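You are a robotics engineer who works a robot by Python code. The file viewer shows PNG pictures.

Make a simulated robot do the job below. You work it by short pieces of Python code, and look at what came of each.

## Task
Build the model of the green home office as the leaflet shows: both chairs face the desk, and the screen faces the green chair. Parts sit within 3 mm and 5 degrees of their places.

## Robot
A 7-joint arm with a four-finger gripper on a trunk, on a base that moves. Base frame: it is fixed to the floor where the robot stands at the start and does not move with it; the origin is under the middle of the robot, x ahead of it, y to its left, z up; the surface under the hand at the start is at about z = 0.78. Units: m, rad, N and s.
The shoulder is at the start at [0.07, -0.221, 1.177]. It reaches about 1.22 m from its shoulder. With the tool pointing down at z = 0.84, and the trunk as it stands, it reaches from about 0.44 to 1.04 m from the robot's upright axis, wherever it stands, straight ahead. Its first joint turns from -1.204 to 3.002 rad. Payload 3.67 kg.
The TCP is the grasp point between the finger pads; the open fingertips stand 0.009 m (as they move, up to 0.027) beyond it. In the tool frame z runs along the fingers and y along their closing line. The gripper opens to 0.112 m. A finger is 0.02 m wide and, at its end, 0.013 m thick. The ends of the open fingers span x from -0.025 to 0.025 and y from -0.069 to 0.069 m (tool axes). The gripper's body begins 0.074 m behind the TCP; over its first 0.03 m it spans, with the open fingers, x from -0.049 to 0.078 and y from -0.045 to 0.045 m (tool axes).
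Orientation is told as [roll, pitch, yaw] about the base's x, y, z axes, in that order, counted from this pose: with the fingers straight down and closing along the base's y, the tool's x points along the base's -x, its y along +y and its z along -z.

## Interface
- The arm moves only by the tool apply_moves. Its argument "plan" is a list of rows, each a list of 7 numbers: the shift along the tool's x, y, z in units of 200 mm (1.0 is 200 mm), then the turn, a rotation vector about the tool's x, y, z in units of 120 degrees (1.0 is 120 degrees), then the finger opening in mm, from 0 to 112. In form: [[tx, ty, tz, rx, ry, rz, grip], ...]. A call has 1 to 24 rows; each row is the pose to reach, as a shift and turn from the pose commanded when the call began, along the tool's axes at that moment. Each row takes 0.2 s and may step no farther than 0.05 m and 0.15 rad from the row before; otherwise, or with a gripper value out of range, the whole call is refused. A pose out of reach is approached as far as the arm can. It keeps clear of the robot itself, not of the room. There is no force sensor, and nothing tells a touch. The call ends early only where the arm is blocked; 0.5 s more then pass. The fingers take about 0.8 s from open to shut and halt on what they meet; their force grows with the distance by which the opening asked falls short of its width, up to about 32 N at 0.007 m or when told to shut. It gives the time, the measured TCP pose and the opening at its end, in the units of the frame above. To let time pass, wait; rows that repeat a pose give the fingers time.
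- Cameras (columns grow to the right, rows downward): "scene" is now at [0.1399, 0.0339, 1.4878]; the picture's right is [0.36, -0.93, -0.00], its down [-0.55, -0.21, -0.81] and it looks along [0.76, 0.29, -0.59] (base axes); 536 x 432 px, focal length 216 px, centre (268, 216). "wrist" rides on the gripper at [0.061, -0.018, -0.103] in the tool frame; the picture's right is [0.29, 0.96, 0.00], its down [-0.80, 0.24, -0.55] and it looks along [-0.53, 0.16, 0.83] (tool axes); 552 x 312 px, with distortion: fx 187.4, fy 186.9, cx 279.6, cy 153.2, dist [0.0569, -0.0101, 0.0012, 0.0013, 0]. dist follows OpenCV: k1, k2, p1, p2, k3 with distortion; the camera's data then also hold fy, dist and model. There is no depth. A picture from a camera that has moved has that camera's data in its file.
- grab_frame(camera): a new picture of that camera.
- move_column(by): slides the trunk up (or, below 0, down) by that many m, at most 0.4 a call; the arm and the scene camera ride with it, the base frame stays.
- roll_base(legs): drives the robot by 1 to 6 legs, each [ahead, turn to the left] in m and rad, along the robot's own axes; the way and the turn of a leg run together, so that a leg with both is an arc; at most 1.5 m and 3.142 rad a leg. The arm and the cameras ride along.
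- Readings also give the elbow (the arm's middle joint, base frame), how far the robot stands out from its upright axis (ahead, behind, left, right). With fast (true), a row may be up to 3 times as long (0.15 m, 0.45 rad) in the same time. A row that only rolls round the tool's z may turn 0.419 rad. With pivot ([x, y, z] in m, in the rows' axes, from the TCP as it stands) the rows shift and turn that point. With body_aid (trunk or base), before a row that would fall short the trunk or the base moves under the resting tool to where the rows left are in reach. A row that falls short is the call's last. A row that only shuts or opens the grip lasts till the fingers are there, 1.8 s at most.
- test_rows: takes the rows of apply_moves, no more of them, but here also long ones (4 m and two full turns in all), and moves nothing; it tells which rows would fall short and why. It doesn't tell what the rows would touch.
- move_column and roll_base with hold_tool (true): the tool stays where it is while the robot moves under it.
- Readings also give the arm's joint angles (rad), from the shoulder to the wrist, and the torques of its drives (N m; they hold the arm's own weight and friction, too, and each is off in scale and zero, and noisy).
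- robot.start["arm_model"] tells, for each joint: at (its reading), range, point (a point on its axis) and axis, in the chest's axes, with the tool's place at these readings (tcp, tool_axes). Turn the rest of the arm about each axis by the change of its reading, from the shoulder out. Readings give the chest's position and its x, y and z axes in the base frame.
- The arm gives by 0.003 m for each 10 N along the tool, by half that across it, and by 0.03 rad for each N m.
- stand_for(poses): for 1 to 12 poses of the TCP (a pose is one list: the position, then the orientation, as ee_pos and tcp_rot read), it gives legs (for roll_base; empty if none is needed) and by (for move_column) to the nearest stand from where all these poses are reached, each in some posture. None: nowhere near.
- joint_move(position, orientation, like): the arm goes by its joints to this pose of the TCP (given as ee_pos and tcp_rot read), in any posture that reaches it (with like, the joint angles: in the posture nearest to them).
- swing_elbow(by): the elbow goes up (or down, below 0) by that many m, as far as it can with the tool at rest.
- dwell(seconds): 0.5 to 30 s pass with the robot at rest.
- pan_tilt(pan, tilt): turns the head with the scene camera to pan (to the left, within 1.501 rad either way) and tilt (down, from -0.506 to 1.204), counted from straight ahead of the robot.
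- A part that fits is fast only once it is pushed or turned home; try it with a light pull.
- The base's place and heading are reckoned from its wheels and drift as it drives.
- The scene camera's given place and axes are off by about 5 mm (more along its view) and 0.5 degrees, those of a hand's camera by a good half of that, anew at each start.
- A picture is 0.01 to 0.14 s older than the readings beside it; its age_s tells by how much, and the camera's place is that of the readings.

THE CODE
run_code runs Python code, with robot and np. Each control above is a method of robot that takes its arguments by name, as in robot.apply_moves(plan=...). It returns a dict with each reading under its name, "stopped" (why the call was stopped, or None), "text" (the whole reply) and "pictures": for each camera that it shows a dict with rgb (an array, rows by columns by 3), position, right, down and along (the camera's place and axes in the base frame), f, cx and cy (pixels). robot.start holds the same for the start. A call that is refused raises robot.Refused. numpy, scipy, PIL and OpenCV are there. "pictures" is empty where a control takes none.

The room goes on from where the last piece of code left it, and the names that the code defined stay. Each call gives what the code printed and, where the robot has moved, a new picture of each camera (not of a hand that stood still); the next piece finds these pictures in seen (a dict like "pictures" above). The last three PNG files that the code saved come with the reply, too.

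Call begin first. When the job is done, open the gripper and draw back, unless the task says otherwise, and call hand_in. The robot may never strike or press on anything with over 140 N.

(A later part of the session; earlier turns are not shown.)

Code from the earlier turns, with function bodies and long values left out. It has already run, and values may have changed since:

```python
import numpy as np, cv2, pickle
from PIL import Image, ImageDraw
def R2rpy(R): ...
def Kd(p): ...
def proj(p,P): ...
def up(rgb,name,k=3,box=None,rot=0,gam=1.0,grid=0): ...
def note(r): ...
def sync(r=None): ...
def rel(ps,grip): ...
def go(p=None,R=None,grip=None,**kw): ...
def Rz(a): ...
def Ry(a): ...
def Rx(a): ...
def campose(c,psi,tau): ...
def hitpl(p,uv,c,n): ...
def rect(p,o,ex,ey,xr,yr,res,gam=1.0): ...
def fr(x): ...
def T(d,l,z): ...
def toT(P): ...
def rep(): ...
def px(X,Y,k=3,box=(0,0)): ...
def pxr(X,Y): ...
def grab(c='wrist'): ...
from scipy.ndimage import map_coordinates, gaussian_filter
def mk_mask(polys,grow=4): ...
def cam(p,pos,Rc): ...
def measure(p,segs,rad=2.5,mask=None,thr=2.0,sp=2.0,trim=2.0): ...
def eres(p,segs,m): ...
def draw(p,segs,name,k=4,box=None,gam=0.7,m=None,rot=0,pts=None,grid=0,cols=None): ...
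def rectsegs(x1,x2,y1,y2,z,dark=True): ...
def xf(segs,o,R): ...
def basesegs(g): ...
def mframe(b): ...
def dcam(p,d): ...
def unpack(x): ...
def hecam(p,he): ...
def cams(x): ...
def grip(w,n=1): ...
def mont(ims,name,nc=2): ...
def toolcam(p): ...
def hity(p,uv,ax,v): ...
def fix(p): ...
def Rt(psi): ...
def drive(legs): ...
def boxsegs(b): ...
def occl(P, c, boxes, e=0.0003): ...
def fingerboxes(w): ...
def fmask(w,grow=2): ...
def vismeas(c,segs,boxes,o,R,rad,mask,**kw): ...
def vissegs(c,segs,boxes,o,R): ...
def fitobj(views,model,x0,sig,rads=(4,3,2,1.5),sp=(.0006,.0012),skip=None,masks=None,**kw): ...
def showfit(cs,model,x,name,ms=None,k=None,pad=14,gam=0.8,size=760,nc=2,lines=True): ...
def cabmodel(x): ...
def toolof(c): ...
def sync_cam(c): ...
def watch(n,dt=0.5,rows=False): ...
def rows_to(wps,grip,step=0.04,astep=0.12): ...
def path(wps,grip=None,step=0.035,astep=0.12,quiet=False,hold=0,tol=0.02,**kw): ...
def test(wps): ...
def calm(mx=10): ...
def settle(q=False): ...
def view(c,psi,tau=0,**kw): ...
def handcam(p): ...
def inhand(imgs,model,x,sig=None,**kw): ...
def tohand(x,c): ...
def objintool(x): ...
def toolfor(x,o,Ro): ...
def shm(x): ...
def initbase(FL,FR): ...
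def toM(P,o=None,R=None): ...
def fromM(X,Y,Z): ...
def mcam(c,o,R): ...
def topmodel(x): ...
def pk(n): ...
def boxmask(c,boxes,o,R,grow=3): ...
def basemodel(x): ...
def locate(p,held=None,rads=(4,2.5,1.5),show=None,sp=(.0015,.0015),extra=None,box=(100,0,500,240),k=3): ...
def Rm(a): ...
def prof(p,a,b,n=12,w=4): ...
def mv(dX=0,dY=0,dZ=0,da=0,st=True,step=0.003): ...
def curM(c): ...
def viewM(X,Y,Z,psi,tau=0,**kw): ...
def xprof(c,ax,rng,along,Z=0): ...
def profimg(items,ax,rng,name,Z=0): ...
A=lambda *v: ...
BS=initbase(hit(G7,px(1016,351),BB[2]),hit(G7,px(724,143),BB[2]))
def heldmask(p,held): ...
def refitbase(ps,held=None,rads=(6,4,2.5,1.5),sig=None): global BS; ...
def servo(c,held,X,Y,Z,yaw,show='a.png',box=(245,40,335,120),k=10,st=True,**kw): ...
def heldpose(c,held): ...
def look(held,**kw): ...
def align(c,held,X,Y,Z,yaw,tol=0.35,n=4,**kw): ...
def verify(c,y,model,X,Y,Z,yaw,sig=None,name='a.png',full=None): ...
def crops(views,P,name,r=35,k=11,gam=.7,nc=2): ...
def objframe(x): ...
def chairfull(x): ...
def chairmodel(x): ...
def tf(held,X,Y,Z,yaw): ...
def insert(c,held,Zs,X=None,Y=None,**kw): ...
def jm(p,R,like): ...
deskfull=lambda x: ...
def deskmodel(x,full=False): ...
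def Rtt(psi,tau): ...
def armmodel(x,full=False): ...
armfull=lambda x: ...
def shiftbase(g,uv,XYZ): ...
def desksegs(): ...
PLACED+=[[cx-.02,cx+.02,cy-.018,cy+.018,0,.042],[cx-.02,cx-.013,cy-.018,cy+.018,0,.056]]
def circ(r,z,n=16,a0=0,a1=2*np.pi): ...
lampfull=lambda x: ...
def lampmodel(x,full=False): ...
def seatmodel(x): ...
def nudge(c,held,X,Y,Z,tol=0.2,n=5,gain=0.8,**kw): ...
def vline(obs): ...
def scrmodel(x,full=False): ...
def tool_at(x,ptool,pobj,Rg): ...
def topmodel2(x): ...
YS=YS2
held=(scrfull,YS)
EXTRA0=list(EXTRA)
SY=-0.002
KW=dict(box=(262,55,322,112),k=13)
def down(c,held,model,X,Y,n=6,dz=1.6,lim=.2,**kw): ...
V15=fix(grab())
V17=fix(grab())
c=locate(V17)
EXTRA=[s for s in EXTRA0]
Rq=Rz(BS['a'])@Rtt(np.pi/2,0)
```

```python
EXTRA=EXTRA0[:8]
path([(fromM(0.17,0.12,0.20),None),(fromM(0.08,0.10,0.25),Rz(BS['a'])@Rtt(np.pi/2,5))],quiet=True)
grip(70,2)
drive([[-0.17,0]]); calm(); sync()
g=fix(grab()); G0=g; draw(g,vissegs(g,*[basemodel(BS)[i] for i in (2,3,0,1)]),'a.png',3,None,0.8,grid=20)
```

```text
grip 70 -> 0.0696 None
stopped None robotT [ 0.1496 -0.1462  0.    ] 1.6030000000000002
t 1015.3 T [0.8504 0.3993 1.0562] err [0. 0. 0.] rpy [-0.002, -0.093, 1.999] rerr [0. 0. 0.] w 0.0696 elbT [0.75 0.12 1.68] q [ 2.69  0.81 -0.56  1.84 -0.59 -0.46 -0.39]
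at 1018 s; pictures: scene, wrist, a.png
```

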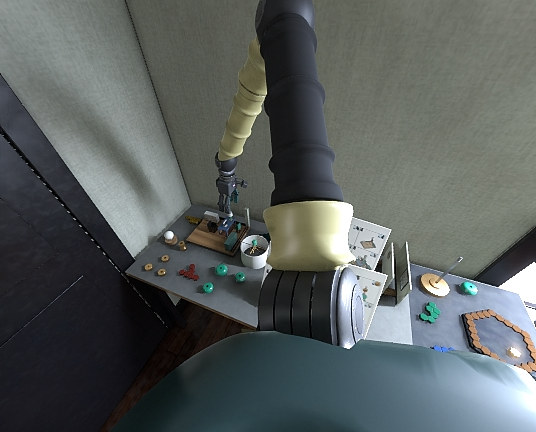

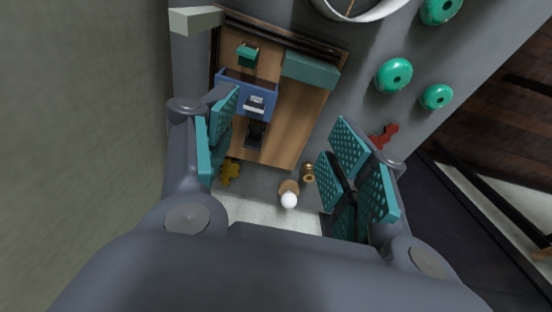

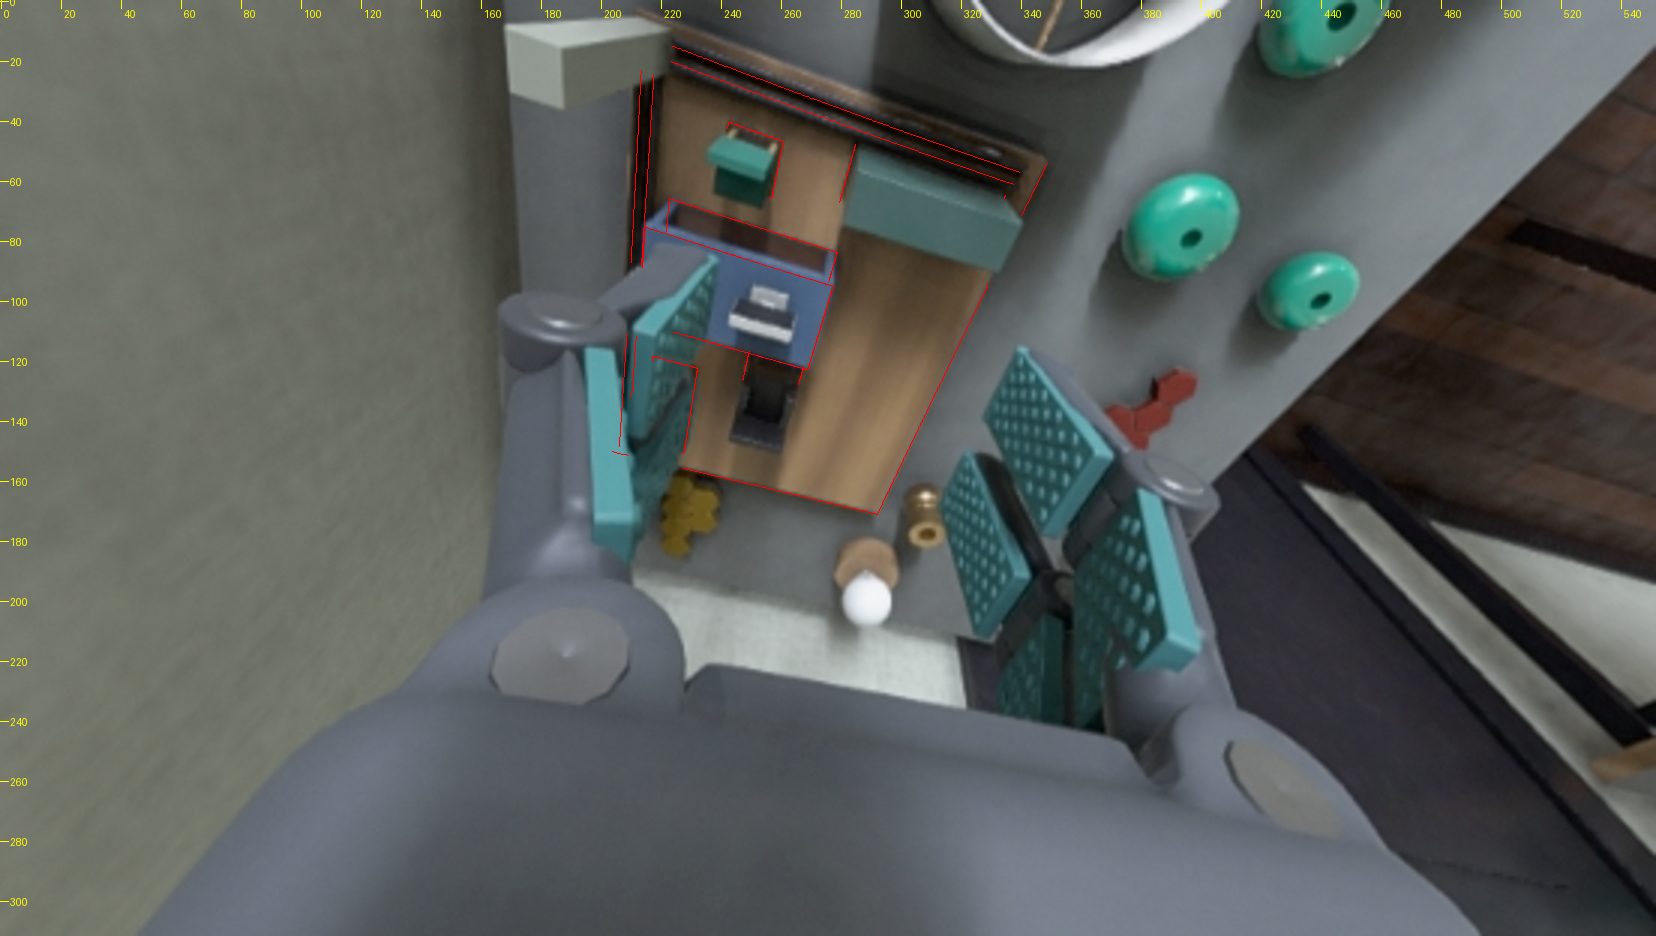

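```python
cs,ms=refitbase([G0]); Rq=Rz(BS['a'])@Rtt(np.pi/2,0)
GV=[]
def shot(p,R,**kw):
    go(p,R,quiet=True,**kw); calm(); rep(); return fix(grab())
GV.append(shot(fromM(0.19,0.192,0.20),Rq))
go(fromM(0.08,0.192,0.19),Rq,quiet=True)
GV.append(shot(fromM(0.08,0.192,0.105),Rq))
GV.append(shot(fromM(-0.01,0.192,0.10),Rq))
cs,ms=refitbase([G0]+GV)
for v,n in zip(GV,'abc'): draw(v,[],n+'.png',5,(200,0,400,200),0.5,grid=10)
```

```text
d=740.8(0.8) l=641.0(0.7) z=804.8(0.6) a=41.5(1.8)
n [357] med [0.33] dcam max 0.7
t 1026.8 T [0.9384 0.4564 1.0066] err [-2.1 -2.8  1.8] rpy [0.001, -0.001, 1.999] rerr [ 0.     0.001 -0.001] w 0.0696 elbT [0.78 0.17 1.59] q [ 2.45  0.91 -0.38  1.5  -0.57 -0.67 -0.46]
t 1033.3 T [0.9351 0.5673 0.9083] err [-0.8 -1.8 -1.5] rpy [0.001, 0.001, 1.999] rerr [-0.001  0.    -0.001] w 0.0696 elbT [0.76 0.26 1.46] q [ 1.95  0.89  0.    1.12 -0.44 -0.75 -0.52]
t 1038.8 T [0.9352 0.6584 0.9048] err [ 3.  -0.6  0. ] rpy [0.001, 0.001, 1.999] rerr [-0.001  0.    -0.001] w 0.0696 elbT [0.72 0.31 1.39] q [ 1.71  0.79  0.17  0.78 -0.33 -0.92 -0.57]
d=740.6(0.4) l=642.2(0.4) z=804.2(0.3) a=39.0(0.8)
n [357, 497, 440, 239] med [0.33, 0.24, 0.21, 0.05] dcam max 1.4
at 1039 s; pictures: scene, wrist, a.png, b.png, c.png
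```

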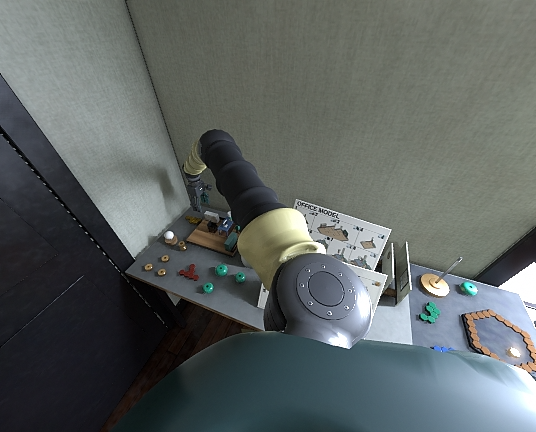

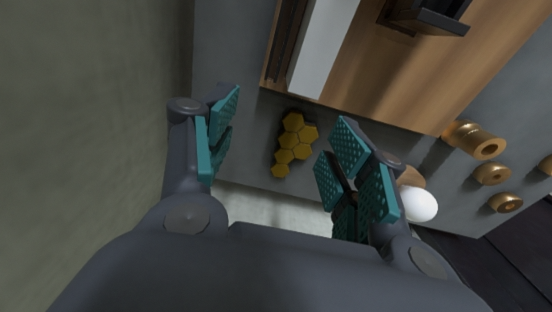

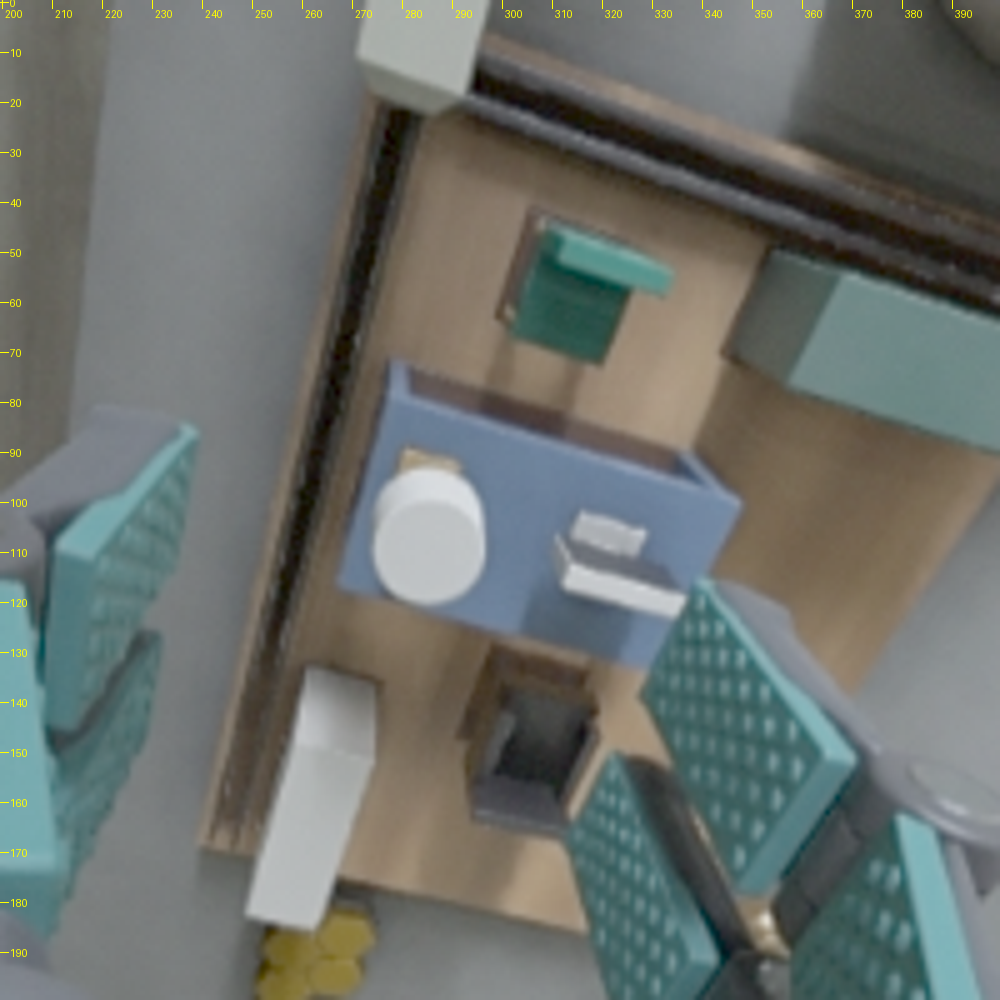

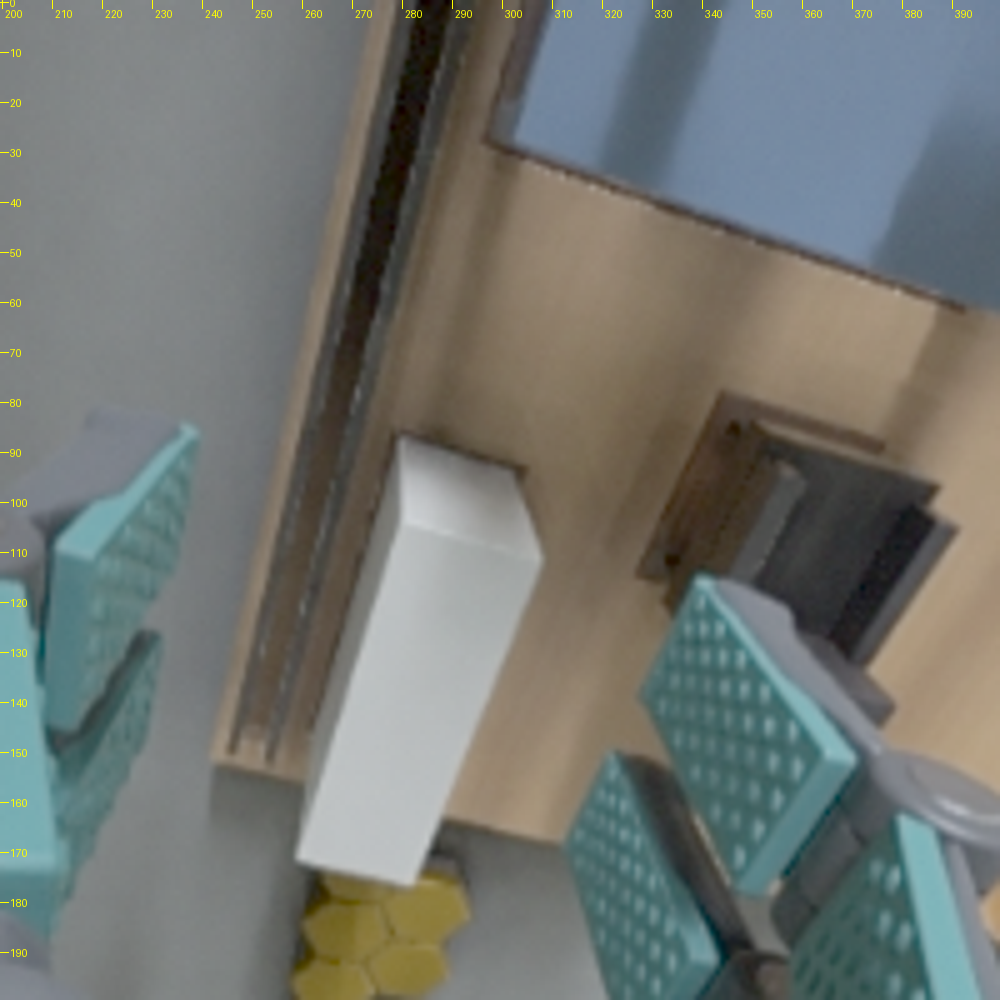

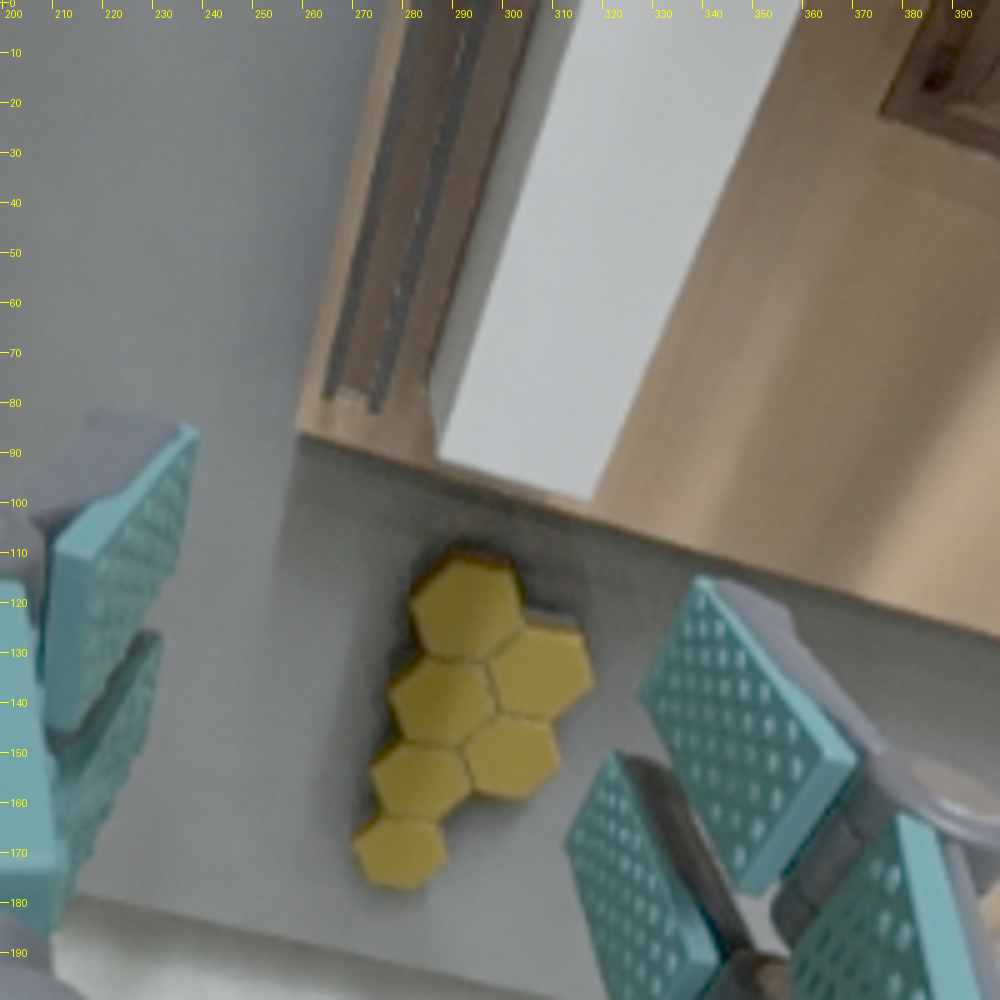

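```python
GC=cs[1:]
def rectM(c,xr,yr,Z,res=0.1,gam=0.5):
    X,Y=np.meshgrid(np.arange(*xr,res),np.arange(yr[1],yr[0],-res)); o=fromM(0,0,0); R=Rm(0)
    P=np.c_[X.ravel(),Y.ravel(),np.full(X.size,Z)]/1000@R.T+o; uv=proj(c,P).reshape(*X.shape,2).astype(np.float32)
    im=cv2.remap(c['rgb'],uv[...,0],uv[...,1],cv2.INTER_CUBIC); im=Image.fromarray((255*(im/255.)**gam).astype(np.uint8)); d=ImageDraw.Draw(im)
    st=5 if res<0.15 else 10
    for x in range(int(np.ceil(xr[0]/st)*st),int(xr[1]),st): u=(x-xr[0])/res; d.line([(u,0),(u,8)],fill=(255,255,0)); d.text((u+2,8),str(x),fill=(255,255,0))
    for y_ in range(int(np.ceil(yr[0]/st)*st),int(yr[1]),st): v=(yr[1]-y_)/res; d.line([(0,v),(8,v)],fill=(255,255,0)); d.text((10,v-5),str(y_),fill=(255,255,0))
    return im
mont([rectM(GC[2],(-5,45),(195,225),9),rectM(GC[1],(-5,45),(195,225),9),rectM(GC[2],(-5,45),(195,225),0),rectM(GC[1],(-5,45),(195,225),0),rectM(GC[0],(235,285),(195,225),0),rectM(GC[0],(235,285),(195,225),9)],'a.png',2)
for c_ in GC: print(np.round(toM(c_['position'])*1000,1))
def yprof(c,X0,X1,Z,yr=(200,224)):
    Ys=np.arange(*yr,0.1); Xs=np.linspace(X0,X1,40); X,Y=np.meshgrid(Xs,Ys); P=np.c_[X.ravel(),Y.ravel(),np.full(X.size,Z)]/1000@Rm(0).T+fromM(0,0,0)
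    uv=proj(c,P); im=c['rgb'].astype(float); return Ys,np.stack([map_coordinates(im[...,k],[uv[:,1],uv[:,0]],order=3).reshape(X.shape).mean(1) for k in range(3)],1)
def plot(items,name,W=1200,H=220):
    ims=[]
    for t,(xs,v) in items:
        im=Image.new('RGB',(W,H),(255,255,255)); d=ImageDraw.Draw(im); f=lambda x:(x-xs[0])/(xs[-1]-xs[0])*W
        for x in range(int(np.ceil(xs[0])),int(xs[-1])+1): d.line([(f(x),0),(f(x),H)],fill=(220,220,220)); d.text((f(x)+1,H-12),str(x),fill=(0,0,0))
        mx=v.max()*1.1
        for k,col in enumerate([(255,0,0),(0,160,0),(0,0,255)]): d.line([(f(x),H-y_/mx*H) for x,y_ in zip(xs,v[:,k])],fill=col)
        d.text((2,2),t,fill=(0,0,0)); ims.append(im)
    mont(ims,name,1)
plot([('G3 15-50',yprof(GC[2],15,50,9)),('G2 100-150',yprof(GC[1],100,150,9)),('G2 30-70',yprof(GC[1],30,70,9)),('G1 200-255',yprof(GC[0],200,255,9))],'b.png')
```

```text
[254.1 209.9 305.8]
[144.  211.9 208.1]
[ 53.5 214.2 203.8]
at 1039 s; pictures: a.png, b.png
```

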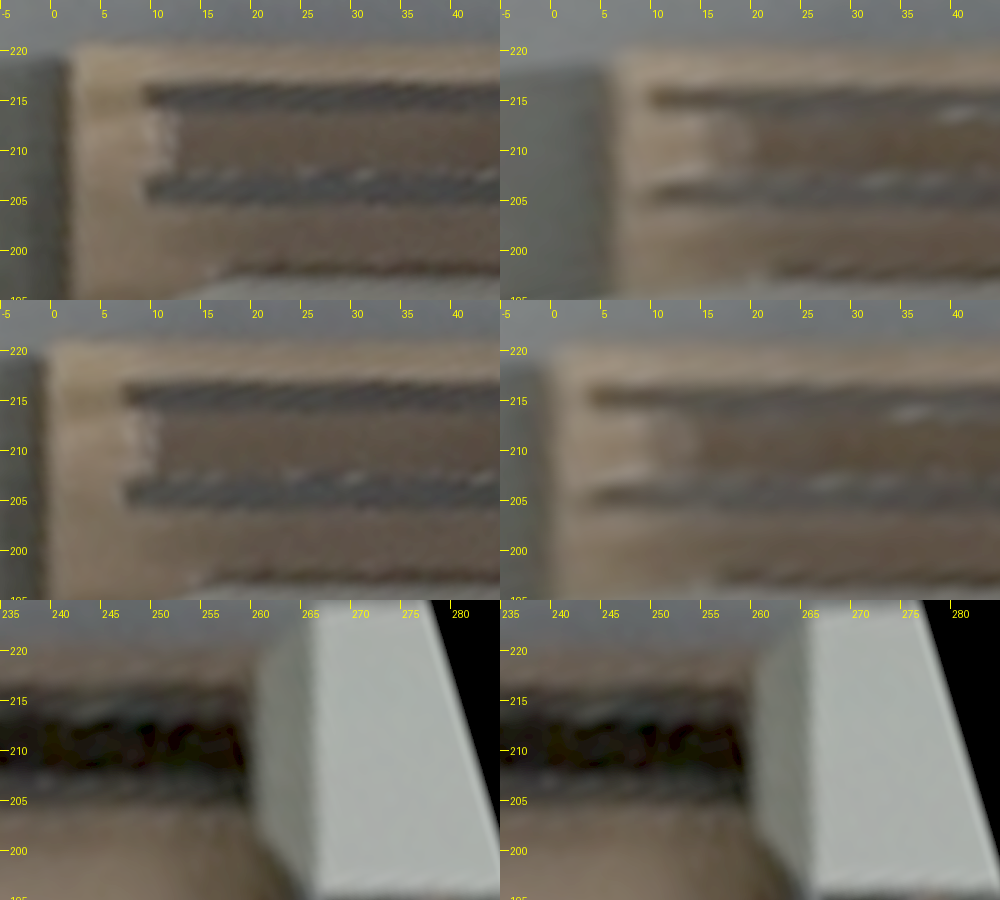

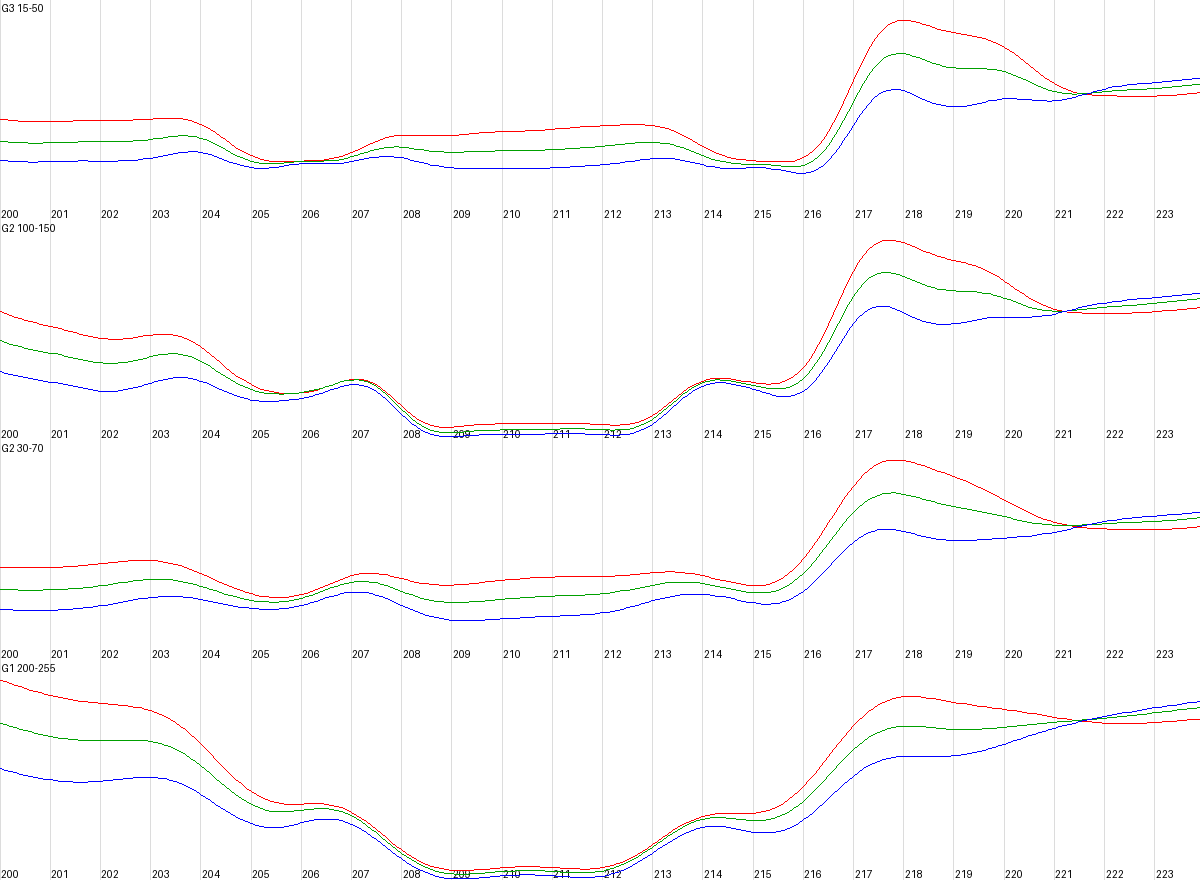

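```python
R0q=Rz(BS['a'])@Rtt(0,0)
path([(fromM(-0.01,0.19,0.21),Rq),(fromM(0.15,0.14,0.23),Rz(BS['a'])@Rtt(0.8,0))],quiet=True)
GV.append(shot(fromM(0.252,0.20,0.205),R0q))
go(fromM(0.252,0.11,0.20),R0q,quiet=True)
GV.append(shot(fromM(0.252,0.11,0.135),R0q))
GV.append(shot(fromM(0.252,0.045,0.125),R0q))
cs,ms=refitbase([G0]+GV); GC=cs
for c_ in GC: print(np.round(toM(c_['position'])*1000,1))
for v,n in zip(cs[4:],'abc'): draw(v,vissegs(v,*[basemodel(BS)[i] for i in (2,3,0,1)]),n+'.png',5,(200,0,420,180),0.5,grid=10)
```

```text
t 1047.7 T [0.952  0.3962 1.0089] err [ 1.8 -2.1 -0.3] rpy [0.005, -0.002, 0.427] rerr [ 0.005  0.    -0.   ] w 0.0696 elbT [0.73 0.21 1.62] q [ 2.4   0.77 -0.61  1.57 -0.05 -0.55  0.67]
t 1052.6 T [0.8593 0.3912 0.9378] err [-1.1 -3.5 -1.4] rpy [0.002, -0.001, 0.427] rerr [ 0.002 -0.    -0.   ] w 0.0696 elbT [0.72 0.25 1.6 ] q [ 2.29  0.73 -0.51  1.73 -0.03 -0.35  0.74]
t 1055.9 T [0.7956 0.3886 0.9288] err [ 0.2 -3.6 -0.4] rpy [0.002, -0.001, 0.427] rerr [ 0.002 -0.    -0.   ] w 0.0696 elbT [0.69 0.27 1.6 ] q [ 2.26  0.66 -0.47  1.84  0.   -0.26  0.77]
d=740.5(0.3) l=641.9(0.3) z=804.3(0.2) a=39.3(0.6)
n [358, 497, 441, 240, 459, 502, 398] med [0.32, 0.23, 0.2, 0.06, 0.45, 0.15, 0.18] dcam max 1.5
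[314.1 118.9 348.6]
[254.  209.9 305.8]
[144.  211.9 208. ]
[ 53.5 214.2 203.8]
[273.2 139.1 306.8]
[273.2  47.8 237.1]
[274.1 -16.3 226.9]
at 1056 s; pictures: scene, wrist, a.png, b.png, c.png
```

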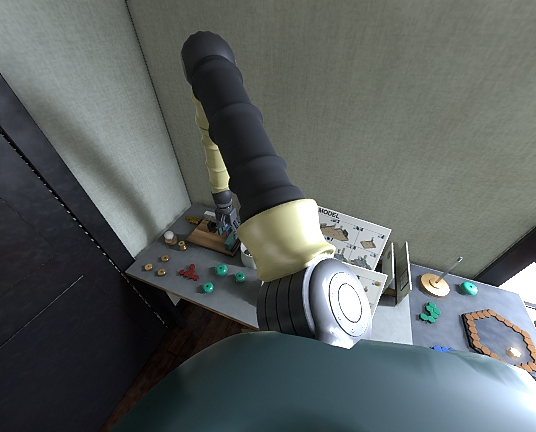

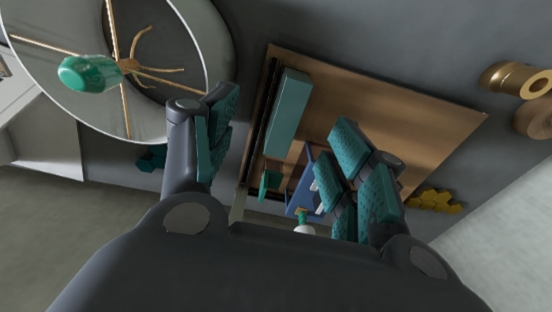

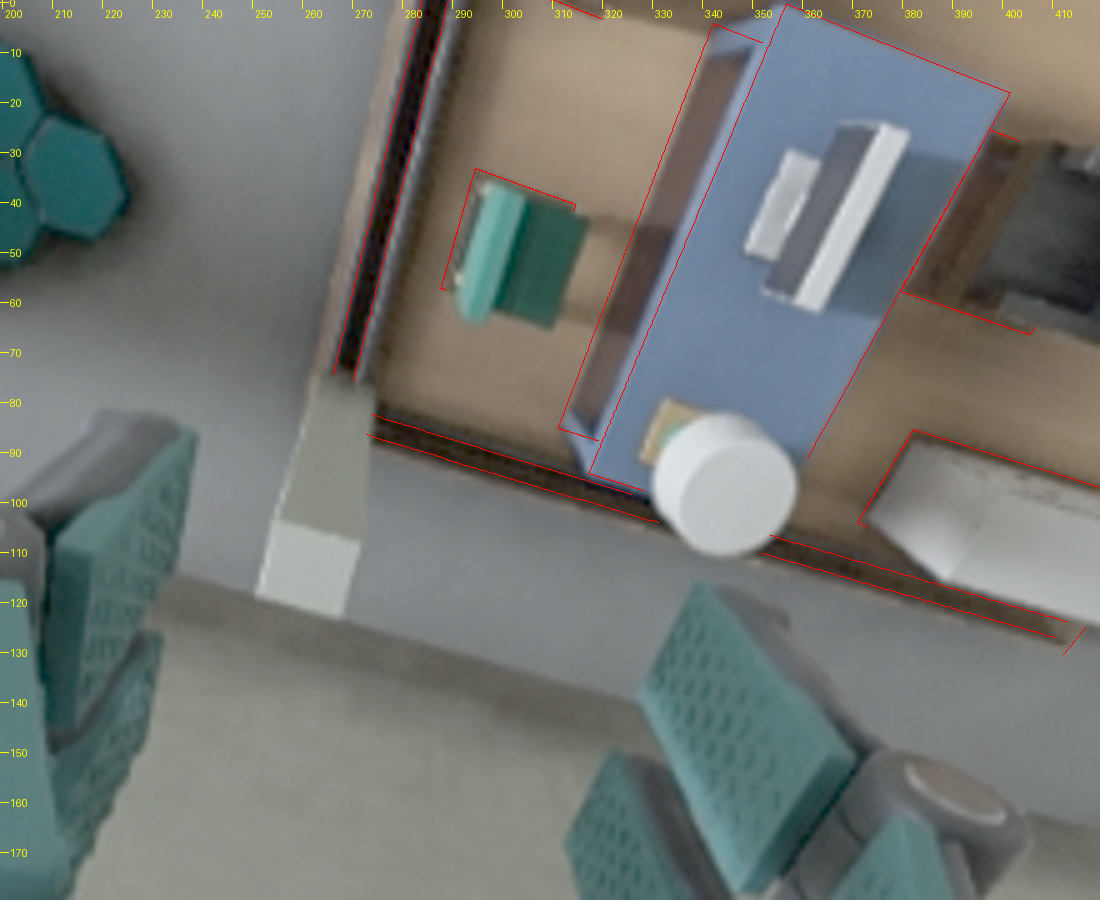

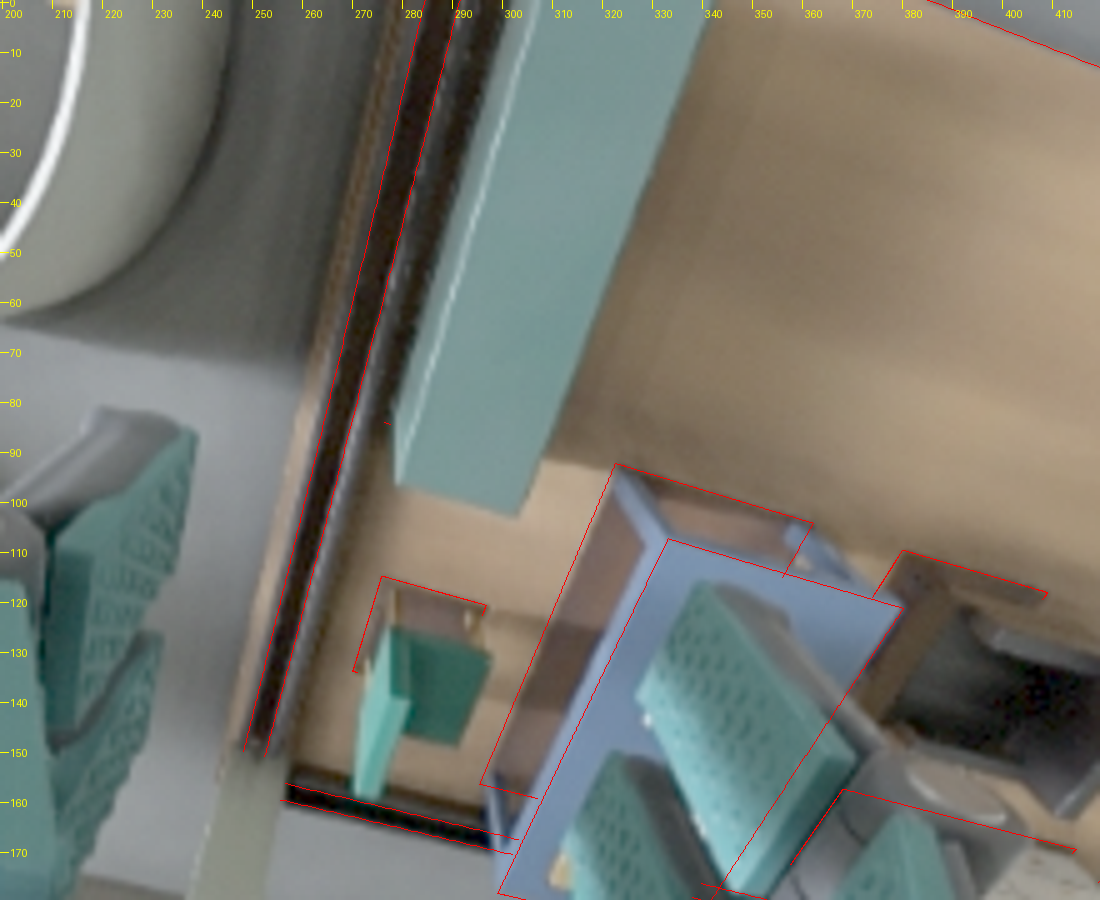

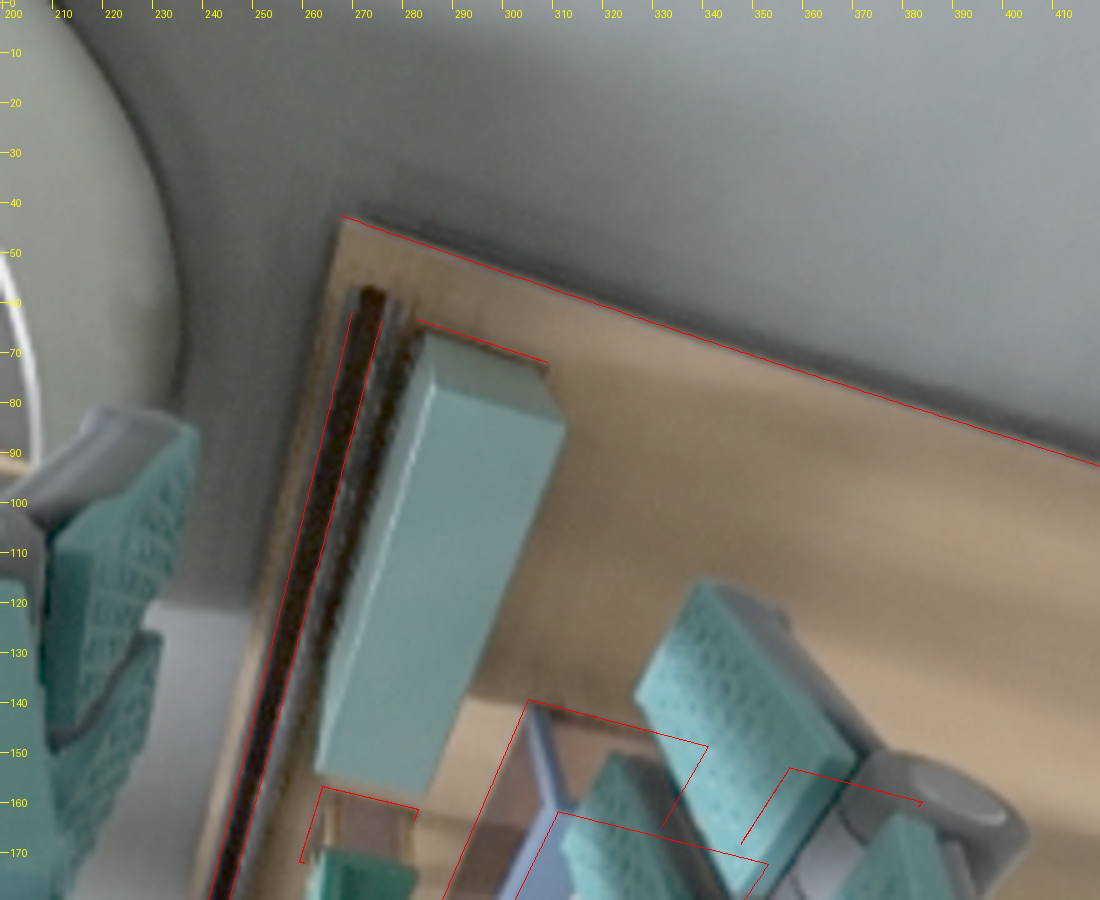

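```python
def postmodel(x):
    b=[x['x1'],x['x2'],x['y1'],x['y2'],0.012,x['H']]
    return fromM(0,0,0),Rm(0),[s for s in boxsegs(b) if max(s[0][2],s[1][2])>0.05],[b]
PO,cs,ms=fitobj([GC[0],GC[1],GC[4],GC[5]],postmodel,dict(x1=.2615,x2=.279,y1=.202,y2=.219,H=.146),dict(x1=.002,x2=.002,y1=.002,y2=.002,H=.003),rads=(4,2.5,1.5),sp=(1e-6,1e-6))
showfit(cs,postmodel,PO,'a.png',ms,nc=4,size=450,pad=8)
def xprofM(c,Y0,Y1,Z,xr=(258,284)):
    Xs=np.arange(*xr,0.1); Ys=np.linspace(Y0,Y1,40); Y,X=np.meshgrid(Ys,Xs); P=np.c_[X.ravel(),Y.ravel(),np.full(X.size,Z)]/1000@Rm(0).T+fromM(0,0,0)
    uv=proj(c,P); im=c['rgb'].astype(float); return Xs,np.stack([map_coordinates(im[...,k],[uv[:,1],uv[:,0]],order=3).reshape(X.shape).mean(1) for k in range(3)],1)
plot([('G4 130-190',xprofM(GC[4],130,190,8.5)),('G5 40-90',xprofM(GC[5],40,90,8.5)),('G5 120-190',xprofM(GC[5],120,190,8.5)),('G6 15-60',xprofM(GC[6],15,60,8.5))],'b.png')
mont([rectM(GC[6],(250,290),(-5,30),0),rectM(GC[6],(250,290),(-5,30),8.5),rectM(GC[4],(250,290),(185,220),0),rectM(GC[4],(250,290),(185,220),8.5)],'c.png',2)
```

```text
x1=261.0(0.1) x2=277.8(0.1) y1=200.7(0.2) y2=216.7(0.3) H=137.3(0.5)
n [93, 27, 62, 23] med [0.16, 0.92, 0.24, 0.18] dcam max 0.0
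at 1056 s; pictures: a.png, b.png, c.png
```

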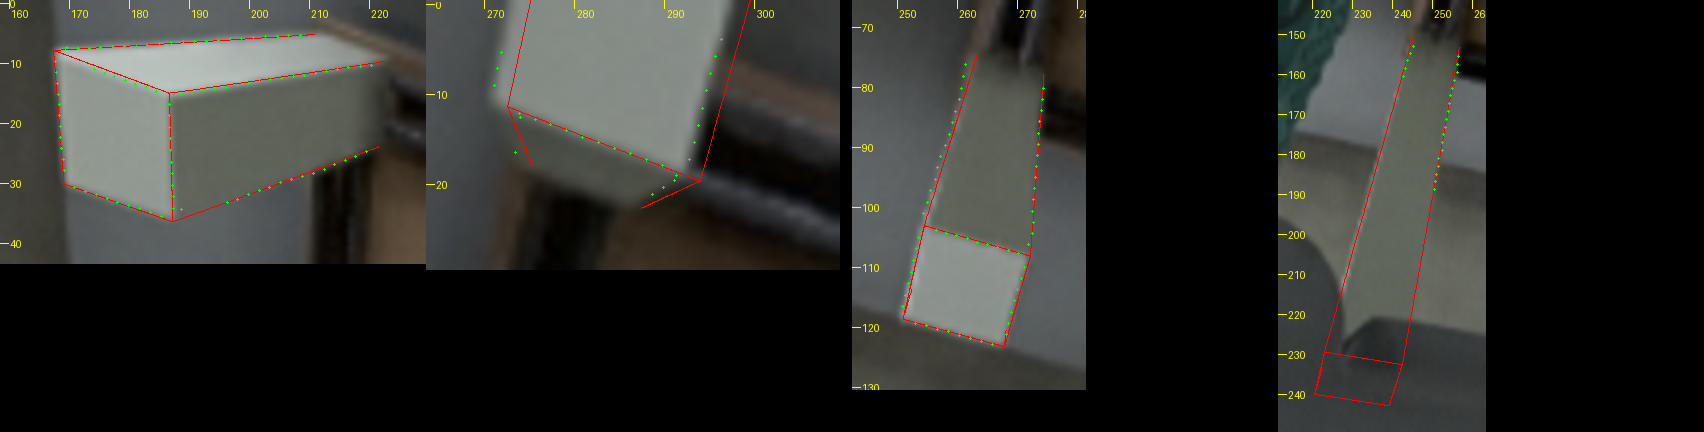

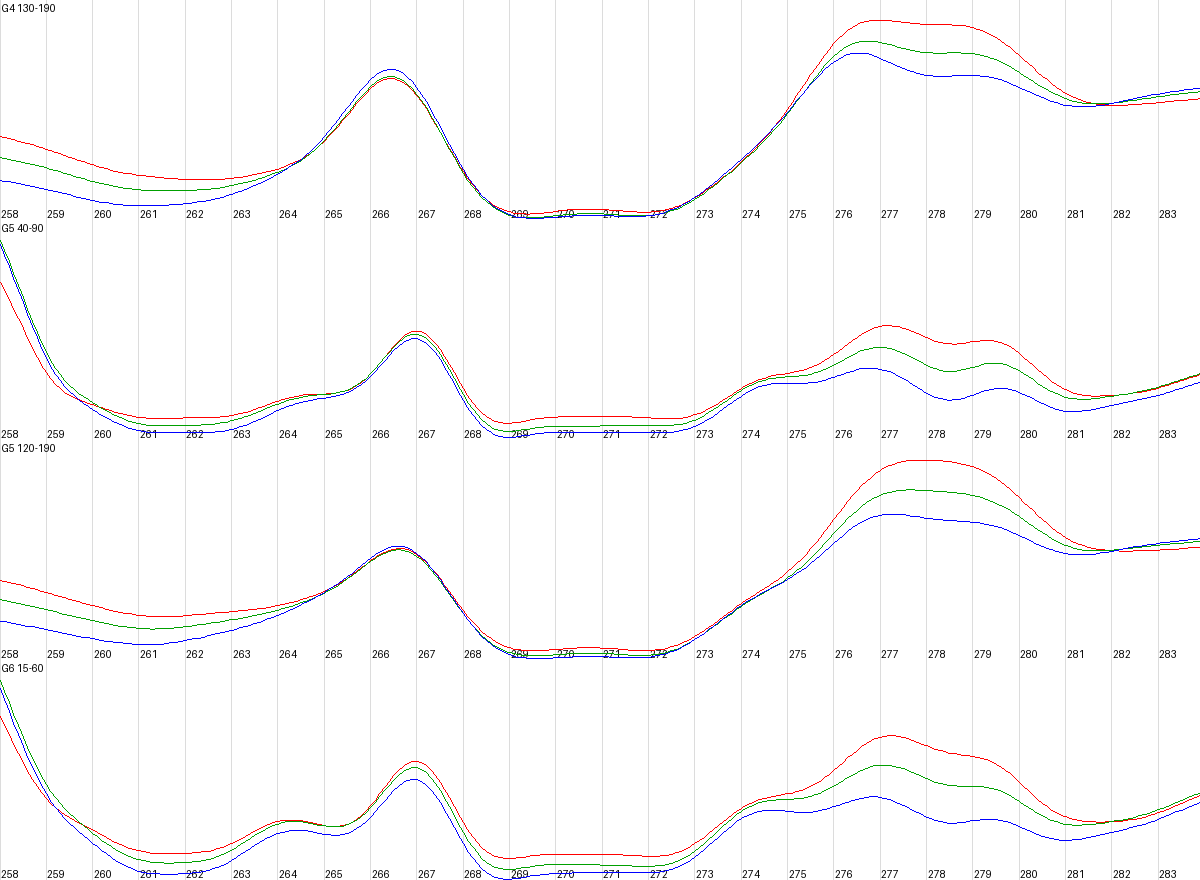

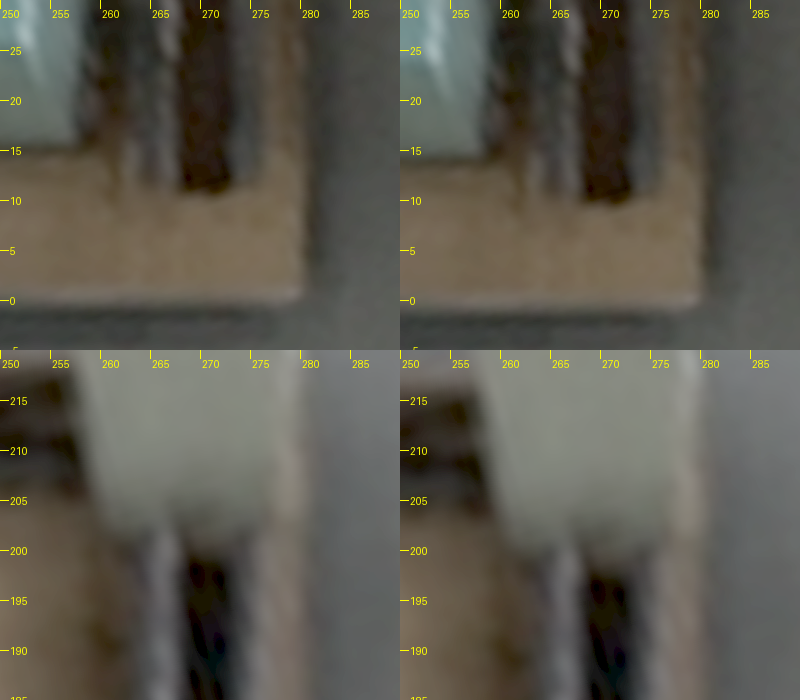

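```python
PLACED[5]=[.2605,.278,.201,.218,0,.138]
BS_old=dict(BS); GC_old=GC
path([(fromM(0.24,0.045,0.22),R0q),(T(0.78,0.45,1.21),Rtt(0.03,0))]); calm()
drive([[-0.78,0]]); calm(); sync()
W0=fix(grab()); up(W0['rgb'],'a.png',k=3,gam=0.7,grid=20)
```

```text
t 1059.8 T [0.7809 0.4476 1.2087] err [ 0.9 -2.4 -1.3] rpy [0.007, 0.0, 0.418] rerr [ 0.006  0.003 -0.   ] w 0.0696 elbT [0.57 0.19 1.78] q [ 2.65  0.38 -0.62  1.85  0.02 -0.68  0.85]
stopped None robotT [ 0.1818 -0.9419  0.    ] 1.63
t 1066.1 T [ 0.8041 -0.3365  1.2098] err [0. 0. 0.] rpy [0.004, -0.003, 0.439] rerr [0. 0. 0.] w 0.0696 elbT [ 0.6  -0.6   1.78] q [ 2.65  0.38 -0.62  1.84  0.02 -0.68  0.85]
at 1068 s; pictures: scene, wrist, a.png
```

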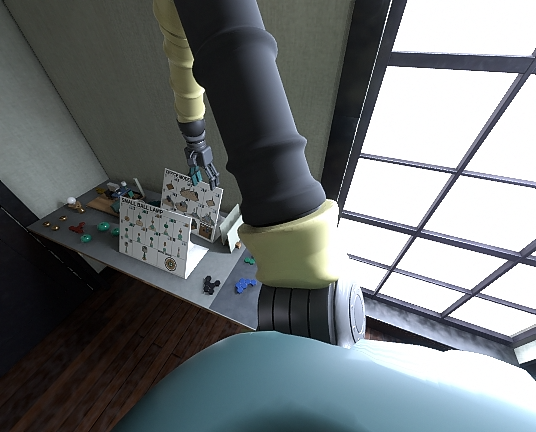

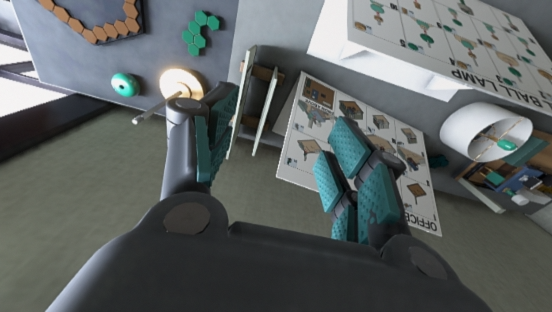

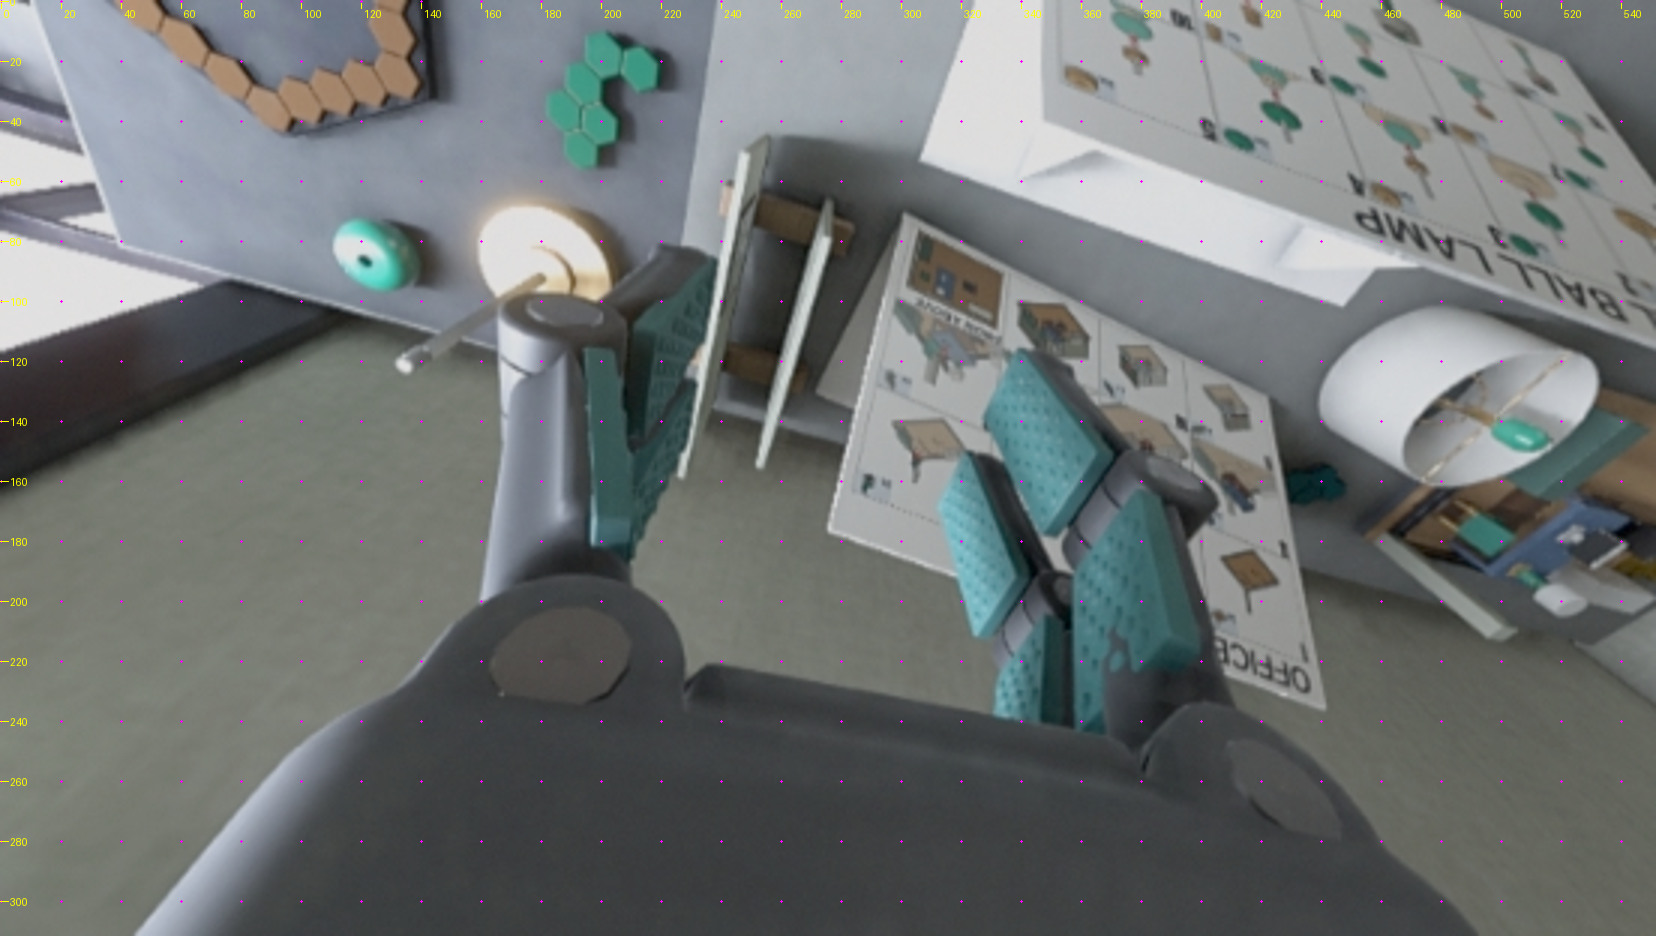

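```python
grip(112,2)
W1=view(T(0.78,-0.16,1.28),-0.5,0)
W2=view(T(0.74,-0.54,1.25),0.5,0)
up(W1['rgb'],'a.png',k=3,gam=0.7,grid=20); up(W2['rgb'],'b.png',k=3,gam=0.7,grid=20)
```

```text
grip 112 -> 0.1117 None
t 1073.4 T [ 0.8365 -0.1905  1.1763] err [ 0.9  0.3 -0.7] rpy [-0.007, -0.002, -0.408] rerr [-0.007  0.001 -0.003] w 0.1117 elbT [ 0.55 -0.46  1.68] q [ 2.29  0.3  -0.64  1.44  0.38 -0.89  1.53]
t 1079.0 T [ 0.7966 -0.5101  1.1476] err [ 0.6 -0.3  0.6] rpy [-0.004, 0.003, 0.592] rerr [-0.005  0.    -0.003] w 0.1117 elbT [ 0.64 -0.67  1.8 ] q [ 2.8   0.46 -0.81  2.18 -0.12 -0.41  0.64]
at 1079 s; pictures: scene, wrist, a.png, b.png
```

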